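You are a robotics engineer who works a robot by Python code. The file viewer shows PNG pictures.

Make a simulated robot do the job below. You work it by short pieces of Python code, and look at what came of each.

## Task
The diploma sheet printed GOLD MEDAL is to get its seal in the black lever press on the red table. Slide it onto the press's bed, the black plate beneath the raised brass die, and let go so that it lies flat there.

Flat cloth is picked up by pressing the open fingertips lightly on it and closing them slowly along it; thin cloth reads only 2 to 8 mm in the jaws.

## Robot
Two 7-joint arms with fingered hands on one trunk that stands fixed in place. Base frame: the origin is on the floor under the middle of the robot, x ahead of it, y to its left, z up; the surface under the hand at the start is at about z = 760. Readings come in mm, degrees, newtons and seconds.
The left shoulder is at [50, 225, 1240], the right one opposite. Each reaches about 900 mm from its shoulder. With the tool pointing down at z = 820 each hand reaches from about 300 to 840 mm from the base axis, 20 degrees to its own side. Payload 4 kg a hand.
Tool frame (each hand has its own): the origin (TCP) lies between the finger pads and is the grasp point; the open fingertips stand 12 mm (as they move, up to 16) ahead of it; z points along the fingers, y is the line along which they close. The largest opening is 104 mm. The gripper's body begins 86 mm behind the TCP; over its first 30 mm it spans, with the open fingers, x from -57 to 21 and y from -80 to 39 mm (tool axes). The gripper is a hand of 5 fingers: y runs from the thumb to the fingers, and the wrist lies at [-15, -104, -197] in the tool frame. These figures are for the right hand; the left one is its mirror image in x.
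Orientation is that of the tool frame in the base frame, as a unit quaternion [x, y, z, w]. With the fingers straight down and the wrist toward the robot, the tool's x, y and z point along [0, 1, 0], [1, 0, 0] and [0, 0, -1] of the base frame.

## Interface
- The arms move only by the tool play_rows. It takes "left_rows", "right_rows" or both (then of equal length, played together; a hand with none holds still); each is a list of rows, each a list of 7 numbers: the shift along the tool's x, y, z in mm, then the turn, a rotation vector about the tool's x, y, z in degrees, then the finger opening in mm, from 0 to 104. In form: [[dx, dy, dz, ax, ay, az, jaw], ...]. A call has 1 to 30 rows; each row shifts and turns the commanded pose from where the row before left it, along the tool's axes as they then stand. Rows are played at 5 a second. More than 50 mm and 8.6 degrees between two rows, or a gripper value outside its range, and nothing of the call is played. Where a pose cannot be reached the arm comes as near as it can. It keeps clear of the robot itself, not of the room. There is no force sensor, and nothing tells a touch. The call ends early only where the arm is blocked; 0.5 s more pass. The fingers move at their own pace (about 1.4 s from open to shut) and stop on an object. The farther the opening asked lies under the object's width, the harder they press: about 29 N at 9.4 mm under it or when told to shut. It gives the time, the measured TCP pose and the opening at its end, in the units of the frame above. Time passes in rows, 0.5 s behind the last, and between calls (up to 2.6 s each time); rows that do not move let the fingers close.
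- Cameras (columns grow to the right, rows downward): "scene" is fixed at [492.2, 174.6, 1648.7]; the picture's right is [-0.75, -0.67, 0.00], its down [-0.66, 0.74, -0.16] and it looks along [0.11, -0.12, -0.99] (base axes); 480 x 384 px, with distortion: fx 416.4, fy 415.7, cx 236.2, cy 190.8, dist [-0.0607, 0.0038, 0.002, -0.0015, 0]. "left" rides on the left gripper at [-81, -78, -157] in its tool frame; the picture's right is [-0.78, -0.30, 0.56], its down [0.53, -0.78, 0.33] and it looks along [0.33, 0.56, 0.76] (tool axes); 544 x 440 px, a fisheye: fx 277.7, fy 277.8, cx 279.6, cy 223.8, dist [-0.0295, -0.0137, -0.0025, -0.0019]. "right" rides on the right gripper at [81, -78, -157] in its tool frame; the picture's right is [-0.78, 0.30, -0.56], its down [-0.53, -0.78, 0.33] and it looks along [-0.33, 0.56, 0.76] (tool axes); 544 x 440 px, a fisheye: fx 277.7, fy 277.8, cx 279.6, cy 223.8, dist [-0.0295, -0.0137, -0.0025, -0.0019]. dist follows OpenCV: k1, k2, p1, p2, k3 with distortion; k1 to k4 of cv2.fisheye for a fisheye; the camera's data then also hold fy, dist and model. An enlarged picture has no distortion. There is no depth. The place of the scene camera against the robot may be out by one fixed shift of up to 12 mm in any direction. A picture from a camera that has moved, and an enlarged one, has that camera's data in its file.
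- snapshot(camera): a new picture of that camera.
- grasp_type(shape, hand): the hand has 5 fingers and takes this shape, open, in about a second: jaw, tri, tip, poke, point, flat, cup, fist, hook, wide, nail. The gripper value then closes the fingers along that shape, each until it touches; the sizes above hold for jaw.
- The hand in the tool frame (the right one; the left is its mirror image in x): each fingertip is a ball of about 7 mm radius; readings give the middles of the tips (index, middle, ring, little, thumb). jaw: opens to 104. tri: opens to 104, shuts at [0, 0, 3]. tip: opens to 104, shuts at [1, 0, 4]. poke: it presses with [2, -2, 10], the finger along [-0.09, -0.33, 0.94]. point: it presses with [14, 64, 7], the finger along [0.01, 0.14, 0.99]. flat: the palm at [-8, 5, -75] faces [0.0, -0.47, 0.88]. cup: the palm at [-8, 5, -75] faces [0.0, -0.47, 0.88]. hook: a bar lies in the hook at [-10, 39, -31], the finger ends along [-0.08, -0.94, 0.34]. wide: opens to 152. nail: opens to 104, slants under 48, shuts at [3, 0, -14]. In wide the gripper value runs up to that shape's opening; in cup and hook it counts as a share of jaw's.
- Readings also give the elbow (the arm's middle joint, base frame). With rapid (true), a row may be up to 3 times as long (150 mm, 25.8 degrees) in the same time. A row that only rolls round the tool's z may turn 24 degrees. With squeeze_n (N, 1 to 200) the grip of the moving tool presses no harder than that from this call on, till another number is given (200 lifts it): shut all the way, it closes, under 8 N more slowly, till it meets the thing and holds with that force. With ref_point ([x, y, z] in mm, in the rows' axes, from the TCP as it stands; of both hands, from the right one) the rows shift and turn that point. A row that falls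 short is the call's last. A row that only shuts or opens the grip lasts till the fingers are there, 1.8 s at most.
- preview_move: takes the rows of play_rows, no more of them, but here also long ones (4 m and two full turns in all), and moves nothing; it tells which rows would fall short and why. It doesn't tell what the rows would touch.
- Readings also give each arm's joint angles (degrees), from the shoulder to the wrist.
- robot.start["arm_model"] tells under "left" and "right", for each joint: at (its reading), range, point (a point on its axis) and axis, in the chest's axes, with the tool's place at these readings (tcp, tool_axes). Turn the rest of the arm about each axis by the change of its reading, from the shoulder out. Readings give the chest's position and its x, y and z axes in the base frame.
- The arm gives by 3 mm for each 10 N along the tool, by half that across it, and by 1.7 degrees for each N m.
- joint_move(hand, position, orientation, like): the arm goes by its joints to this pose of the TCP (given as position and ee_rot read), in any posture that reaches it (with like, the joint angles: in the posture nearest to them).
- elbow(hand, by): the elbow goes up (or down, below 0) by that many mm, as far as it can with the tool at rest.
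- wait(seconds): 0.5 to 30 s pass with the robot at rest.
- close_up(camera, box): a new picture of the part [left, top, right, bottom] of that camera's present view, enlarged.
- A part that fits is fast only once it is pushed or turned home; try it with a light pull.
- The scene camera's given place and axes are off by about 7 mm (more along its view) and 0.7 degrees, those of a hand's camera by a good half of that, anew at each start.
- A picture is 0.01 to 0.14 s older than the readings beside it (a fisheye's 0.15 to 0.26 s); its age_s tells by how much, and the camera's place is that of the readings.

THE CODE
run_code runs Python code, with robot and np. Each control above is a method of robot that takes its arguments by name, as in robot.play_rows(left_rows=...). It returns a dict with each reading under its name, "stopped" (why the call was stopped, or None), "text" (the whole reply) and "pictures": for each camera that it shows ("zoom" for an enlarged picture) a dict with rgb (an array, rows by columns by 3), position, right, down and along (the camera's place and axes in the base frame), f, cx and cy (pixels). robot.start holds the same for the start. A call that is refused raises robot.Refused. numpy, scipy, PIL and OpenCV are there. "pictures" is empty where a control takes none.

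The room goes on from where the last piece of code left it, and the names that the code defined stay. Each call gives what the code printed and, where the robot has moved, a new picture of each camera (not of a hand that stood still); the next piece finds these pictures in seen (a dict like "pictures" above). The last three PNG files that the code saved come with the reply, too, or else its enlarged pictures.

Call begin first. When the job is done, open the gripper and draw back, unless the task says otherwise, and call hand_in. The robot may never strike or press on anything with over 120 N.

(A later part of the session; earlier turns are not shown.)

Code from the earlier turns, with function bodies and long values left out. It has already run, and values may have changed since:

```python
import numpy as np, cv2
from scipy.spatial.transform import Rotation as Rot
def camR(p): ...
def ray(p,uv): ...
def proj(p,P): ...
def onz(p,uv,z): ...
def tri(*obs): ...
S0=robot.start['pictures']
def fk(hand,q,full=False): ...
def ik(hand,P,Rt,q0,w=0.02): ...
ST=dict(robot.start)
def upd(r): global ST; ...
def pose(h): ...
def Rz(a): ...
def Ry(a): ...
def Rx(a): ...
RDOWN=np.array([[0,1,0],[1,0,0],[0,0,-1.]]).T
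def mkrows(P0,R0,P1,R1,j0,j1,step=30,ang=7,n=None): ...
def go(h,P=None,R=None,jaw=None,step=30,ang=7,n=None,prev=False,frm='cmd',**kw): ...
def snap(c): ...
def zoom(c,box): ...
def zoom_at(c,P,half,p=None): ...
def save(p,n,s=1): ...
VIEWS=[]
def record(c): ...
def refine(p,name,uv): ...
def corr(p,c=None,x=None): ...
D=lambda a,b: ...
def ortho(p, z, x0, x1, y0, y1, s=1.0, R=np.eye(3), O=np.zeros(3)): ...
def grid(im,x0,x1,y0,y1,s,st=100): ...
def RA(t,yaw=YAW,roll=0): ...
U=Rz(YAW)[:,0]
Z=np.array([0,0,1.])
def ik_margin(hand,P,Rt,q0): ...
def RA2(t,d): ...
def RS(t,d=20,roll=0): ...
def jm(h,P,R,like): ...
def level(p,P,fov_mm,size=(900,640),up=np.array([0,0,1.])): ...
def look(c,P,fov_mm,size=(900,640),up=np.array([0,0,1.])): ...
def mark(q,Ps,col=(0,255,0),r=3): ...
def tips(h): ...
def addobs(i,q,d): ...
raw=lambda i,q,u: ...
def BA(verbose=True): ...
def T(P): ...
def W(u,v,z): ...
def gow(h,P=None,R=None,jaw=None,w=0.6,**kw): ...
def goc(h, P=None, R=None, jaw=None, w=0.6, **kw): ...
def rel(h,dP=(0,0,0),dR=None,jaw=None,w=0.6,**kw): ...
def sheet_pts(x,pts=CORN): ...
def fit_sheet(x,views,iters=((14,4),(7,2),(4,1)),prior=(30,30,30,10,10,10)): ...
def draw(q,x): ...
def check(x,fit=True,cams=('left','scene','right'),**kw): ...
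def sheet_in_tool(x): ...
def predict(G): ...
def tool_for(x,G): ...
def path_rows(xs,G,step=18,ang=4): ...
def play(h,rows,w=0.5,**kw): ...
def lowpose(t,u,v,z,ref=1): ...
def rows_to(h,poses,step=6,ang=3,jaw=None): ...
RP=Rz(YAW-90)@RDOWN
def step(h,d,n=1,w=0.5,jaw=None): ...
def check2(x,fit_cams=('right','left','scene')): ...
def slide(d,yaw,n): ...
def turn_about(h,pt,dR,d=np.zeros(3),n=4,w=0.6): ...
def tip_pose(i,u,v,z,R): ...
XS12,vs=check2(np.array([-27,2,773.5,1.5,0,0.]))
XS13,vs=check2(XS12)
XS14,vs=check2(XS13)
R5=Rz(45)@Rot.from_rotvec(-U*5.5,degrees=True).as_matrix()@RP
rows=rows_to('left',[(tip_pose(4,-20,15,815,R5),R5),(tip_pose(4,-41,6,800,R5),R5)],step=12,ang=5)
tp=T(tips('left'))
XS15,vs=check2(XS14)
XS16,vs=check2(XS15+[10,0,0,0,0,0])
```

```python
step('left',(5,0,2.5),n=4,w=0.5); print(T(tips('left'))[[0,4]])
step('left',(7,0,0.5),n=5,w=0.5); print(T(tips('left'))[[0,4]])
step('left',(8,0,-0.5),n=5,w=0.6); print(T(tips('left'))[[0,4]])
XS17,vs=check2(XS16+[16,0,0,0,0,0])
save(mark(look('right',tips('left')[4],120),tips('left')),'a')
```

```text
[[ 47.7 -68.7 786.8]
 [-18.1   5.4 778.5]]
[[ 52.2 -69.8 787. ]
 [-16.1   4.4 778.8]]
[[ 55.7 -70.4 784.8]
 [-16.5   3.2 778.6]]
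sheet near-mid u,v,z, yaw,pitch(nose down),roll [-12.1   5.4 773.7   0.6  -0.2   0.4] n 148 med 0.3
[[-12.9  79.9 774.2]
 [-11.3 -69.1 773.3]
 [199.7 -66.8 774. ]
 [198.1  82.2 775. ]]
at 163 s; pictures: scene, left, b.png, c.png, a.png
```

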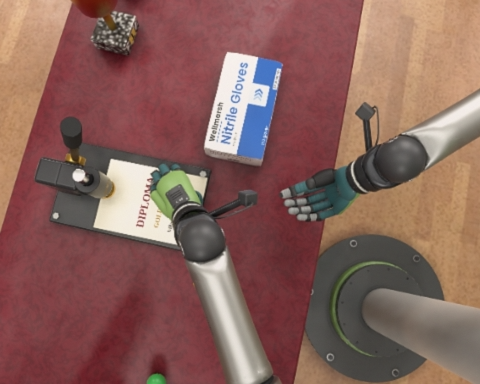

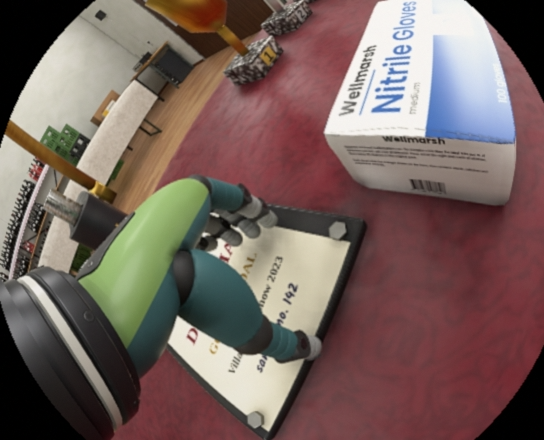

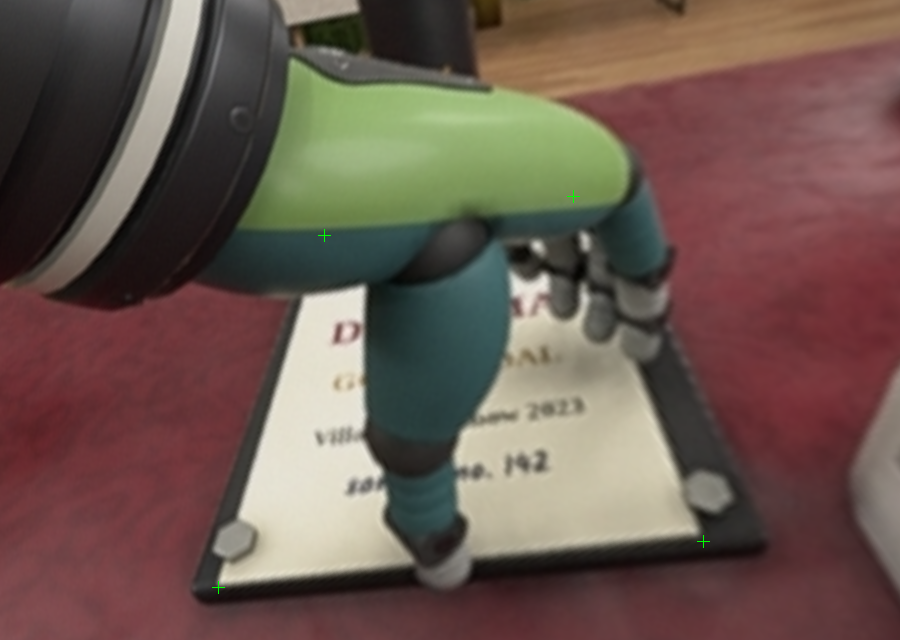

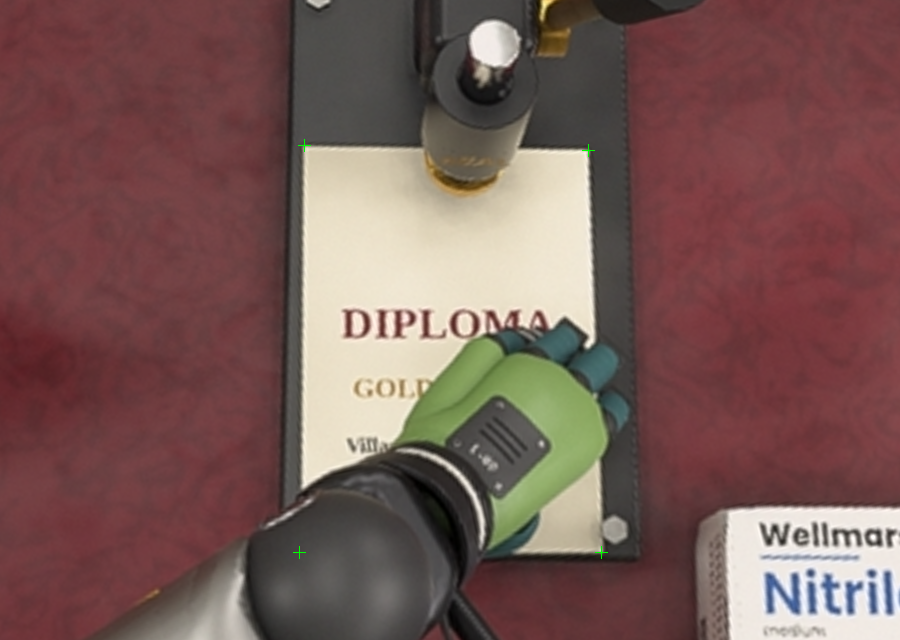

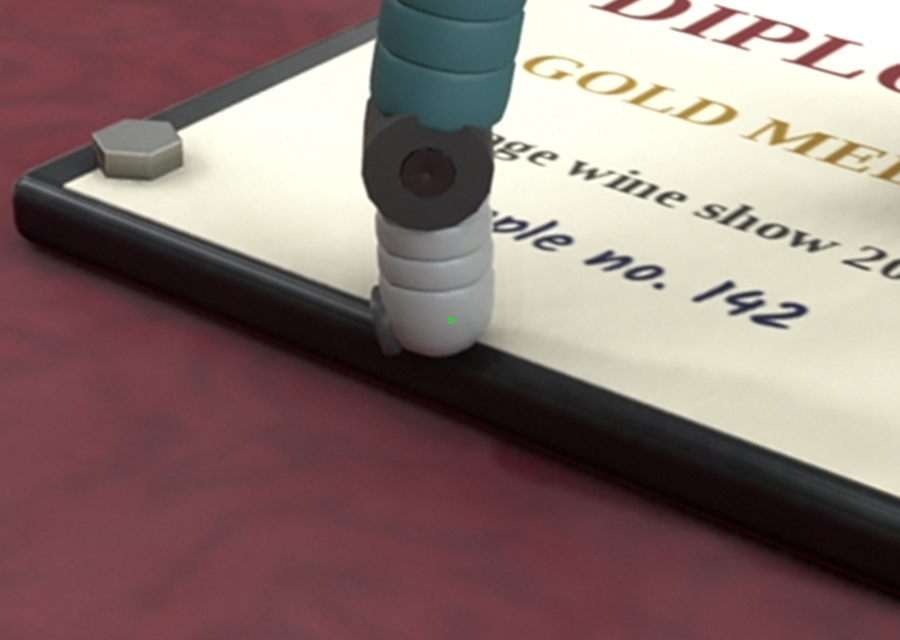

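```python
step('left',(-17,0,0),n=8,w=0.6); print(T(tips('left'))[[0,4]])
tp=T(tips('left')); step('left',(0,5-tp[4,1],780.3-tp[4,2]),n=2,w=0.6); print(T(tips('left'))[4])
u0=T(tips('left'))[4,0]
for i in range(1,6):
    step('left',(3,0,0),n=2,w=0.5); t4=T(tips('left'))[4]; print(i,t4,'lag',round(u0+3*i-t4[0],1),ST['left_fingertips'][4])
    if u0+3*i-t4[0]>4.5: break
XS18,vs=check2(XS17+[3,0,0,0,0,0])
save(mark(look('right',tips('left')[4],120),tips('left')),'a')
```

```text
[[ 43.3 -68.3 785.7]
 [-17.6   5.2 778.4]]
[-21.5   3.9 781.1]
1 [-16.5   5.4 780.8] lag -2.0 [0.2, -49.9, 2.2]
2 [-15.2   5.3 780.4] lag -0.3 [0.2, -49.9, 2.2]
3 [-10.9   4.2 779.5] lag -1.6 [-0.4, -48.9, 2.0]
4 [ -8.3   3.6 780.9] lag -1.1 [0.4, -49.2, 3.0]
5 [ -5.1   3.2 781.4] lag -1.3 [0.4, -49.2, 3.0]
sheet near-mid u,v,z, yaw,pitch(nose down),roll [ -3.4   3.5 772.9   1.2  -0.1   0.4] n 164 med 0.33
[[ -4.9  77.9 773.4]
 [ -1.8 -71.  772.5]
 [209.1 -66.7 772.7]
 [206.1  82.2 773.7]]
at 173 s; pictures: scene, left, b.png, c.png, a.png
```

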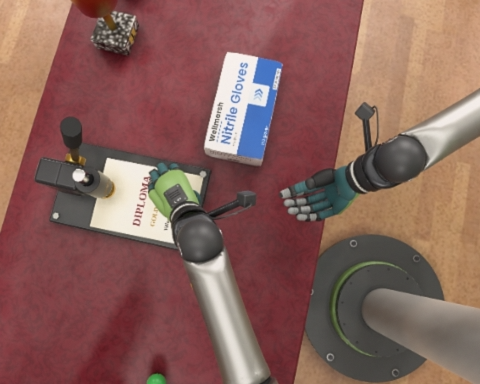

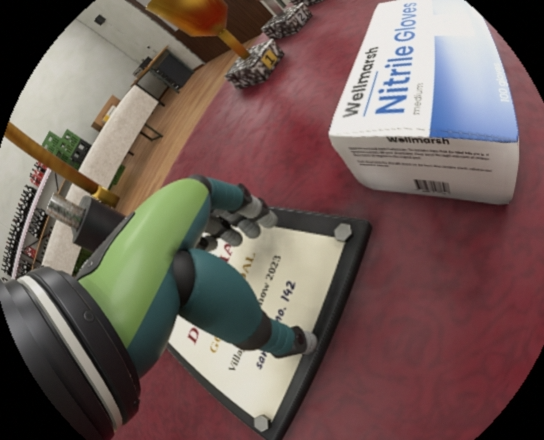

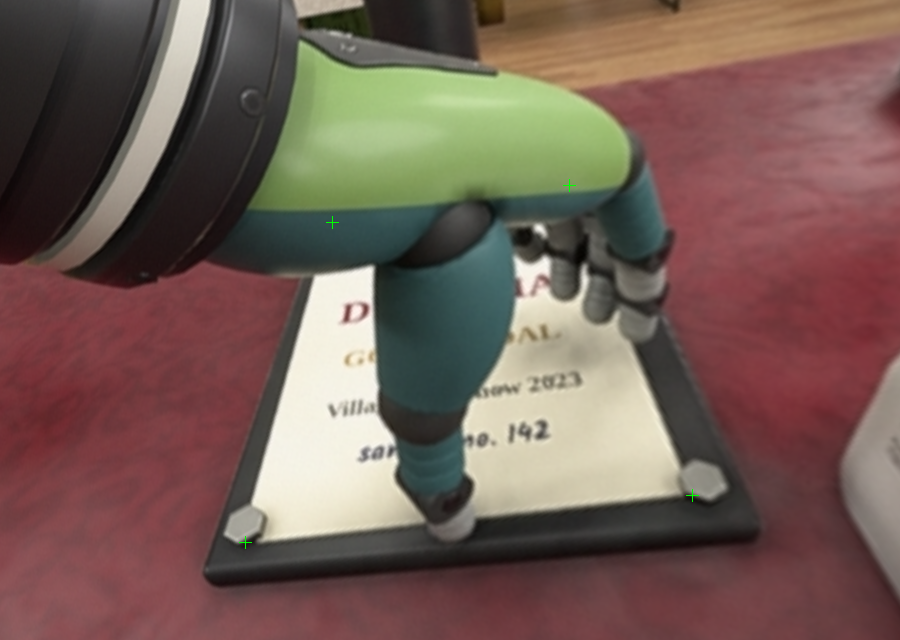

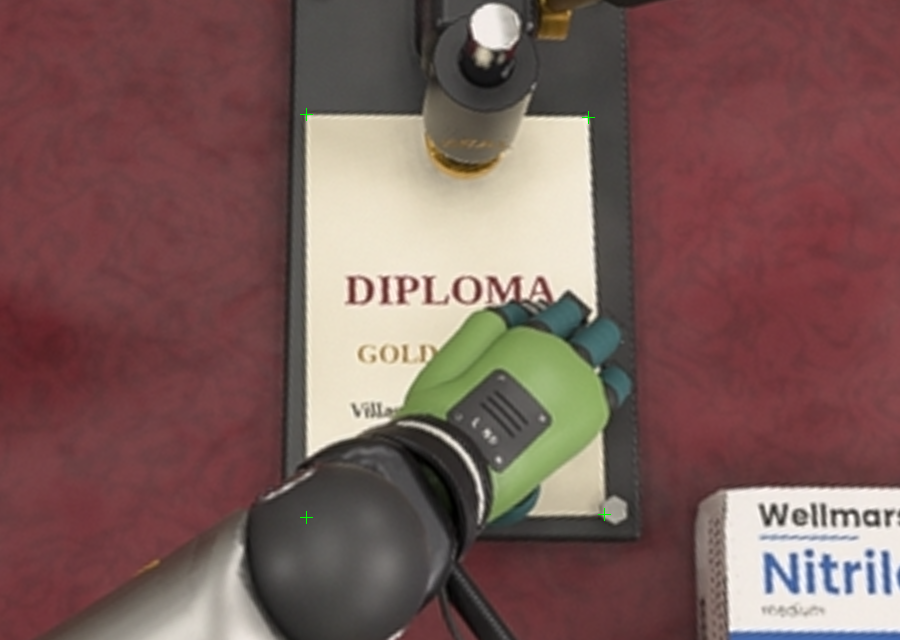

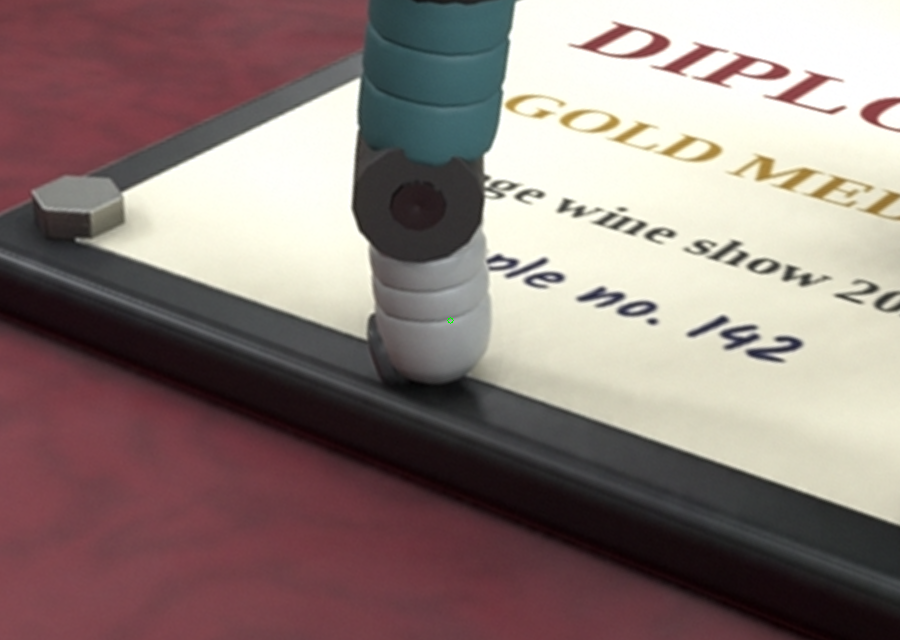

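```python
step('left',(-4,0,2.5),n=2,w=0.5)
step('left',(-1,17,0),n=4,w=0.5); print(T(tips('left'))[4])
step('left',(0,0,-4),n=3,w=0.5); print(T(tips('left'))[4])
step('left',(16,-2,0),n=8,w=0.6); print(T(tips('left'))[[0,4]])
XS19,vs=check2(XS18+[9,0,0,0,0,0])
save(mark(look('right',tips('left')[4],120),tips('left')),'a')
```

```text
[-10.5  22.  783.3]
[-10.6  22.4 779.9]
[[ 70.7 -54.5 787.7]
 [  6.2  19.  779.9]]
sheet near-mid u,v,z, yaw,pitch(nose down),roll [  9.5   0.6 774.1   1.3   0.3   0.4] n 185 med 0.32
[[  7.9  75.1 774.6]
 [ 11.1 -73.9 773.6]
 [222.1 -69.2 772.3]
 [218.8  79.7 773.3]]
at 180 s; pictures: scene, left, b.png, c.png, a.png
```

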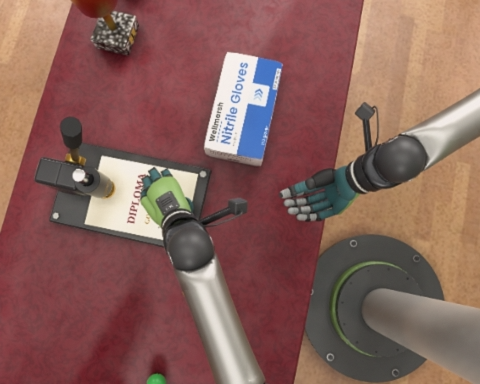

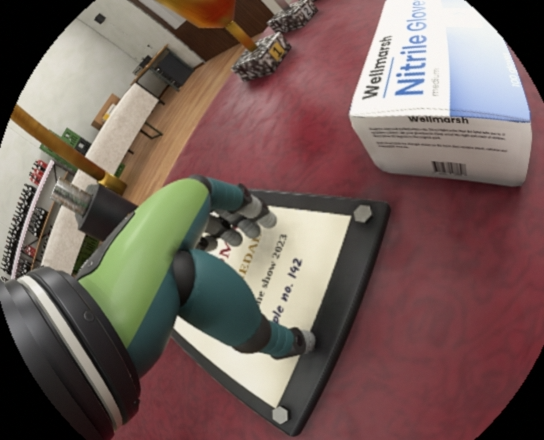

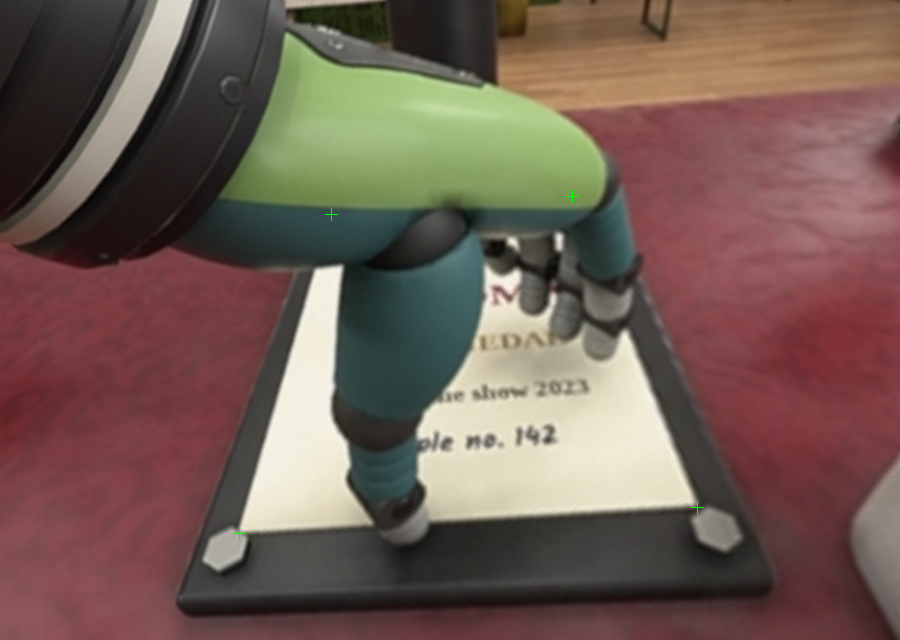

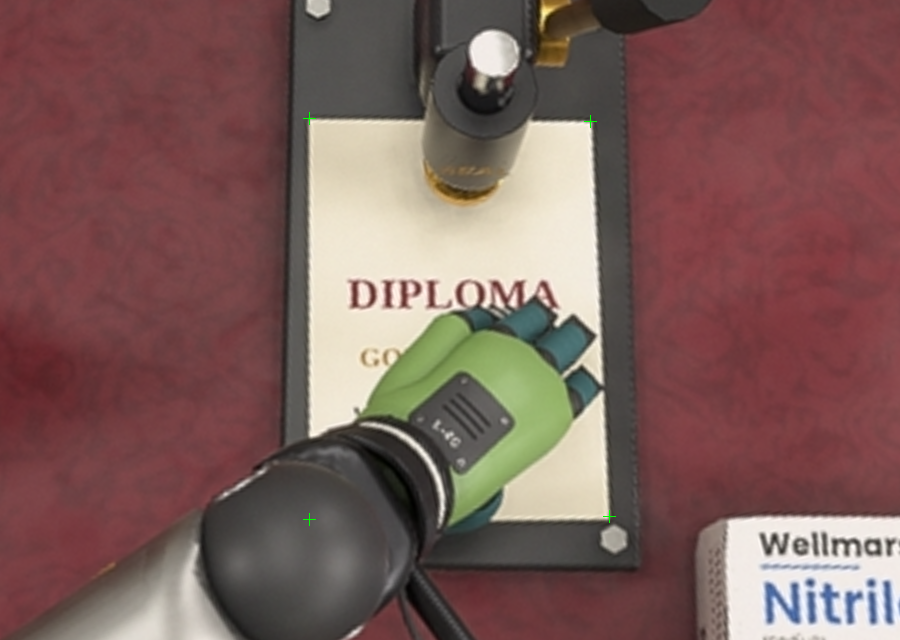

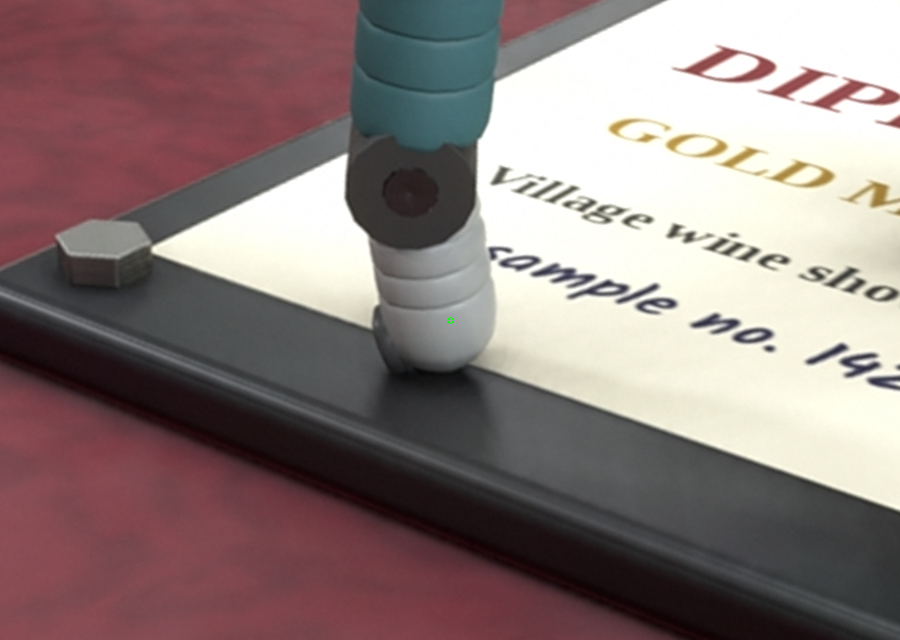

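```python
step('left',(10,0,0),n=8,w=0.6); print(T(tips('left'))[[0,4]])
XS20,vs=check2(XS19+[9,0,0,0,0,0])
step('left',(-8,0,1),n=4,w=0.5)
step('left',(-4,0,20),n=3,w=0.5)
XS21,vs=check2(XS20)
rows=rows_to('left',[(W(0,10,870),R5),(W(-20,120,920),Rz(-30)@Ry(-15)@RDOWN),(np.array([500,330,930.]),Rz(-20)@Ry(-35)@RDOWN)],step=20,ang=6,jaw=104)
ok=play('left',rows,w=1.0)
P,R=pose('right'); ok=play('right',rows_to('right',[(P-U*20+Z*70,R)],step=15,jaw=104),w=1.0)
XS22,vs=check2(XS21)
upd(robot.wait(seconds=30))
XS23,vs=check2(XS22)
```

```text
[[ 81.8 -56.1 788.5]
 [ 16.3  18.7 780.9]]
sheet near-mid u,v,z, yaw,pitch(nose down),roll [ 19.2   0.8 773.3   0.7   0.1   0.4] n 183 med 0.25
[[ 18.3  75.3 773.8]
 [ 20.2 -73.7 772.8]
 [231.1 -71.  772.5]
 [229.3  78.  773.5]]
sheet near-mid u,v,z, yaw,pitch(nose down),roll [ 19.3   0.8 773.4   0.8   0.1   0.4] n 184 med 0.36
[[ 18.3  75.3 773.9]
 [ 20.3 -73.7 772.9]
 [231.3 -70.9 772.7]
 [229.3  78.1 773.7]]
left [-41.  198.9 930.7] open 103.8 q [-19.3, 63.2, -1.9, 118.0, 31.9, -13.0, 26.2]
right [-193.8  -58.1  914. ] open 103.1 q [52.8, 36.6, -78.9, 115.1, -133.1, 53.4, 28.4]
sheet near-mid u,v,z, yaw,pitch(nose down),roll [ 19.4   0.7 771.8   0.9   0.    0.4] n 224 med 0.3
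[[ 18.3  75.1 772.2]
 [ 20.5 -73.8 771.3]
 [231.5 -70.6 771.3]
 [229.3  78.3 772.2]]
sheet near-mid u,v,z, yaw,pitch(nose down),roll [ 19.5   0.7 771.7   0.9  -0.    0.3] n 225 med 0.27
[[ 18.3  75.2 772.2]
 [ 20.6 -73.8 771.3]
 [231.6 -70.6 771.4]
 [229.3  78.4 772.2]]
at 223 s; pictures: scene, right, left, a.png, b.png, c.png
```

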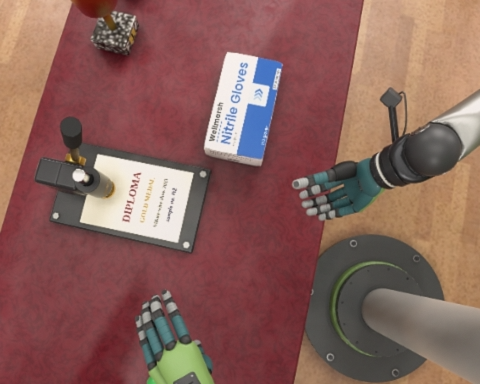

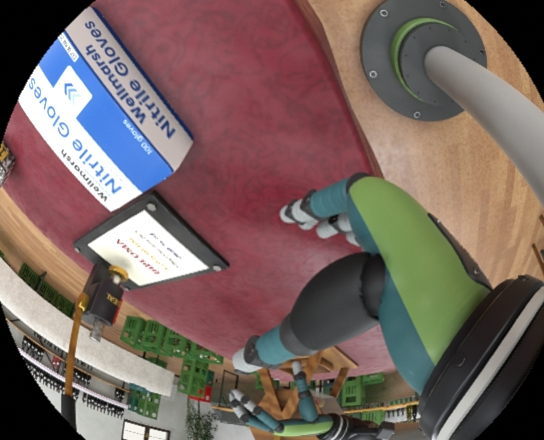

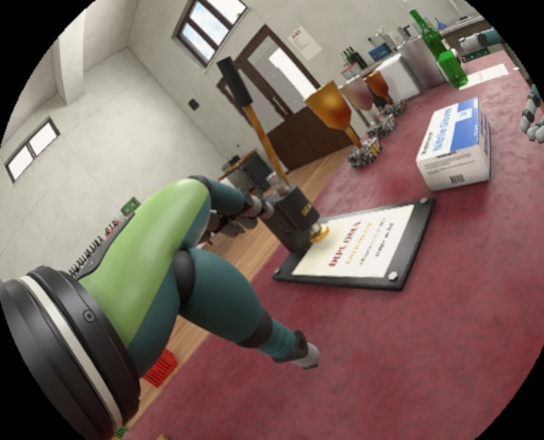

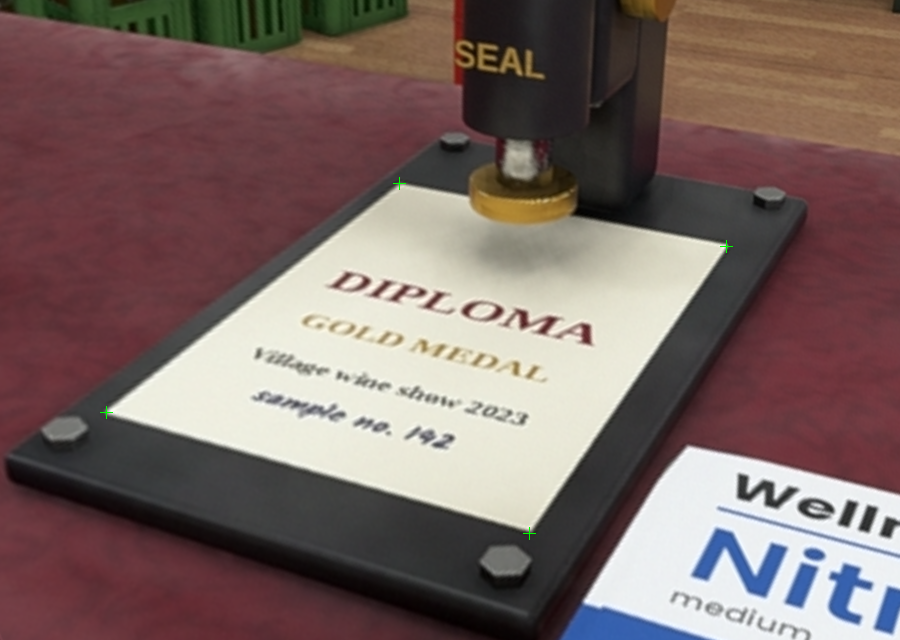

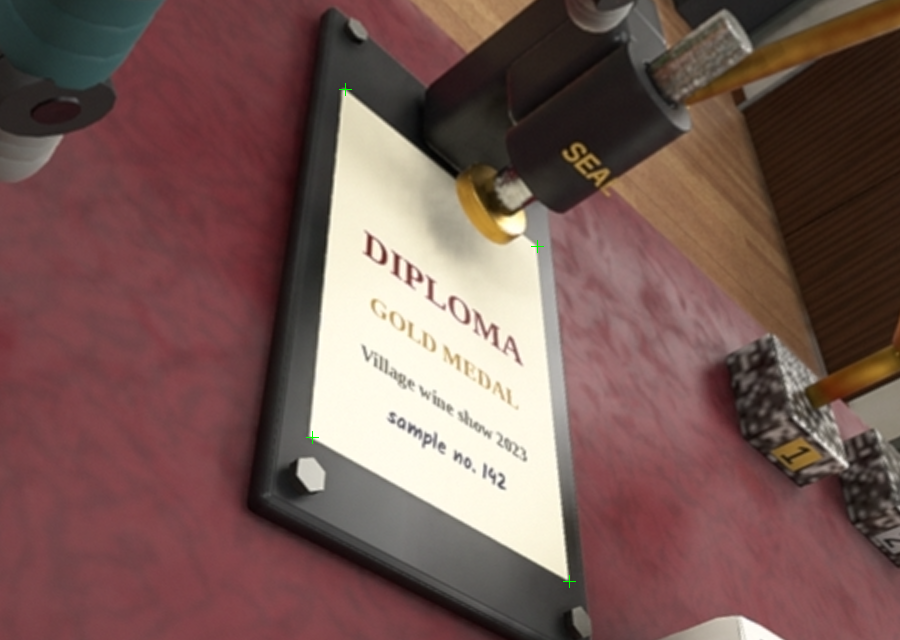

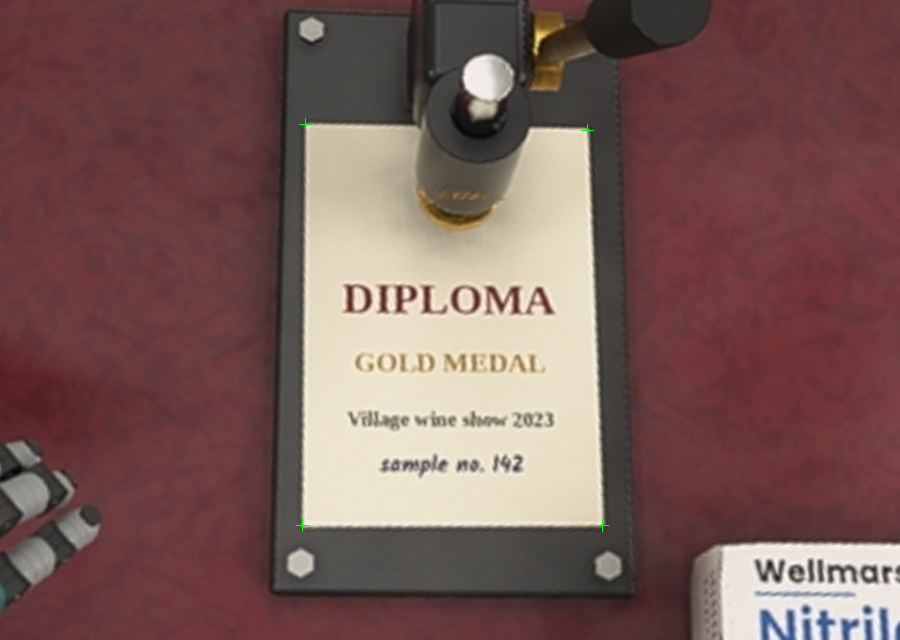

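```python
n=snap('scene'); save(np.hstack([S0['scene']['rgb'],n['rgb']]),'a',1.5)
pr=corr(snap('right'),'right')
print('ball at start',onz(corr(VIEWS[1]),(316,372),778),onz(corr(VIEWS[3]),(261,371),778))
save(look('right',[450,480,790],500),'b')
```

```text
ball at start [451.7 482.2 778. ] [454.6 482.  778. ]
at 223 s; pictures: a.png, b.png
```

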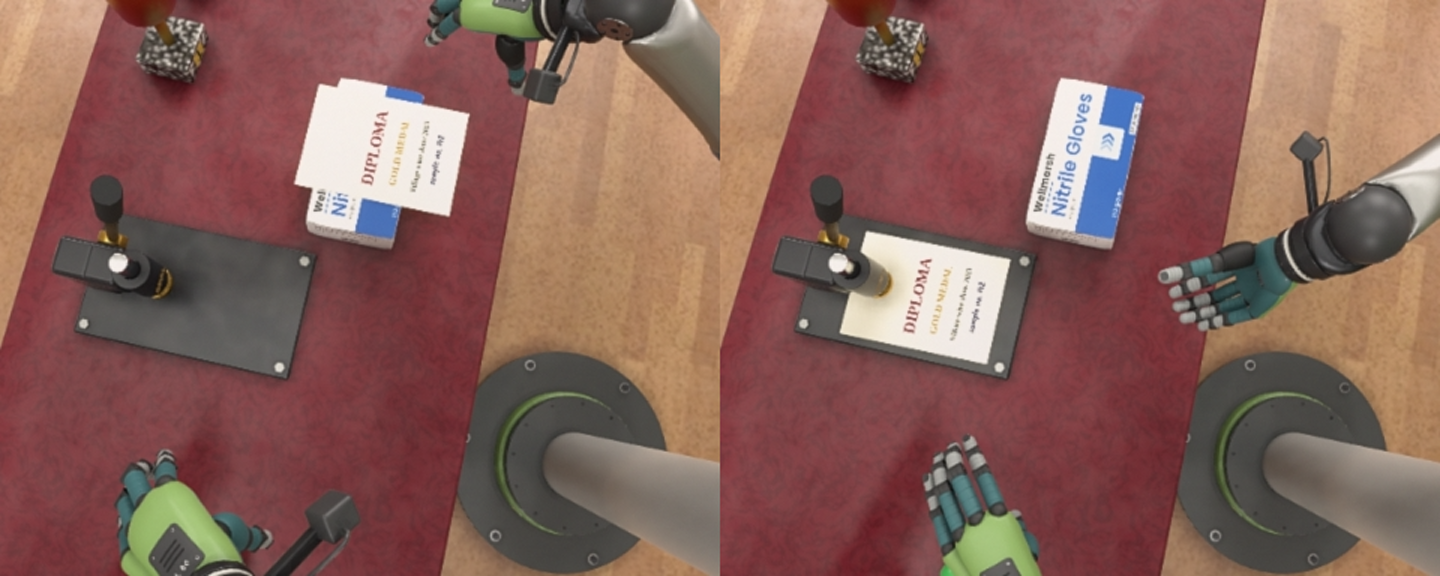

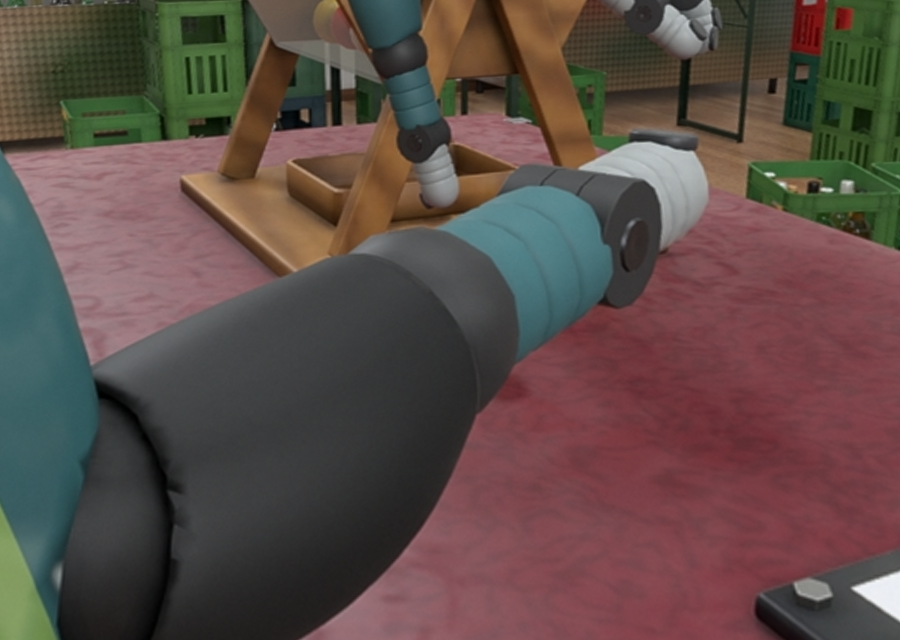

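Request:
hand_in()

```text
Handed in.
```

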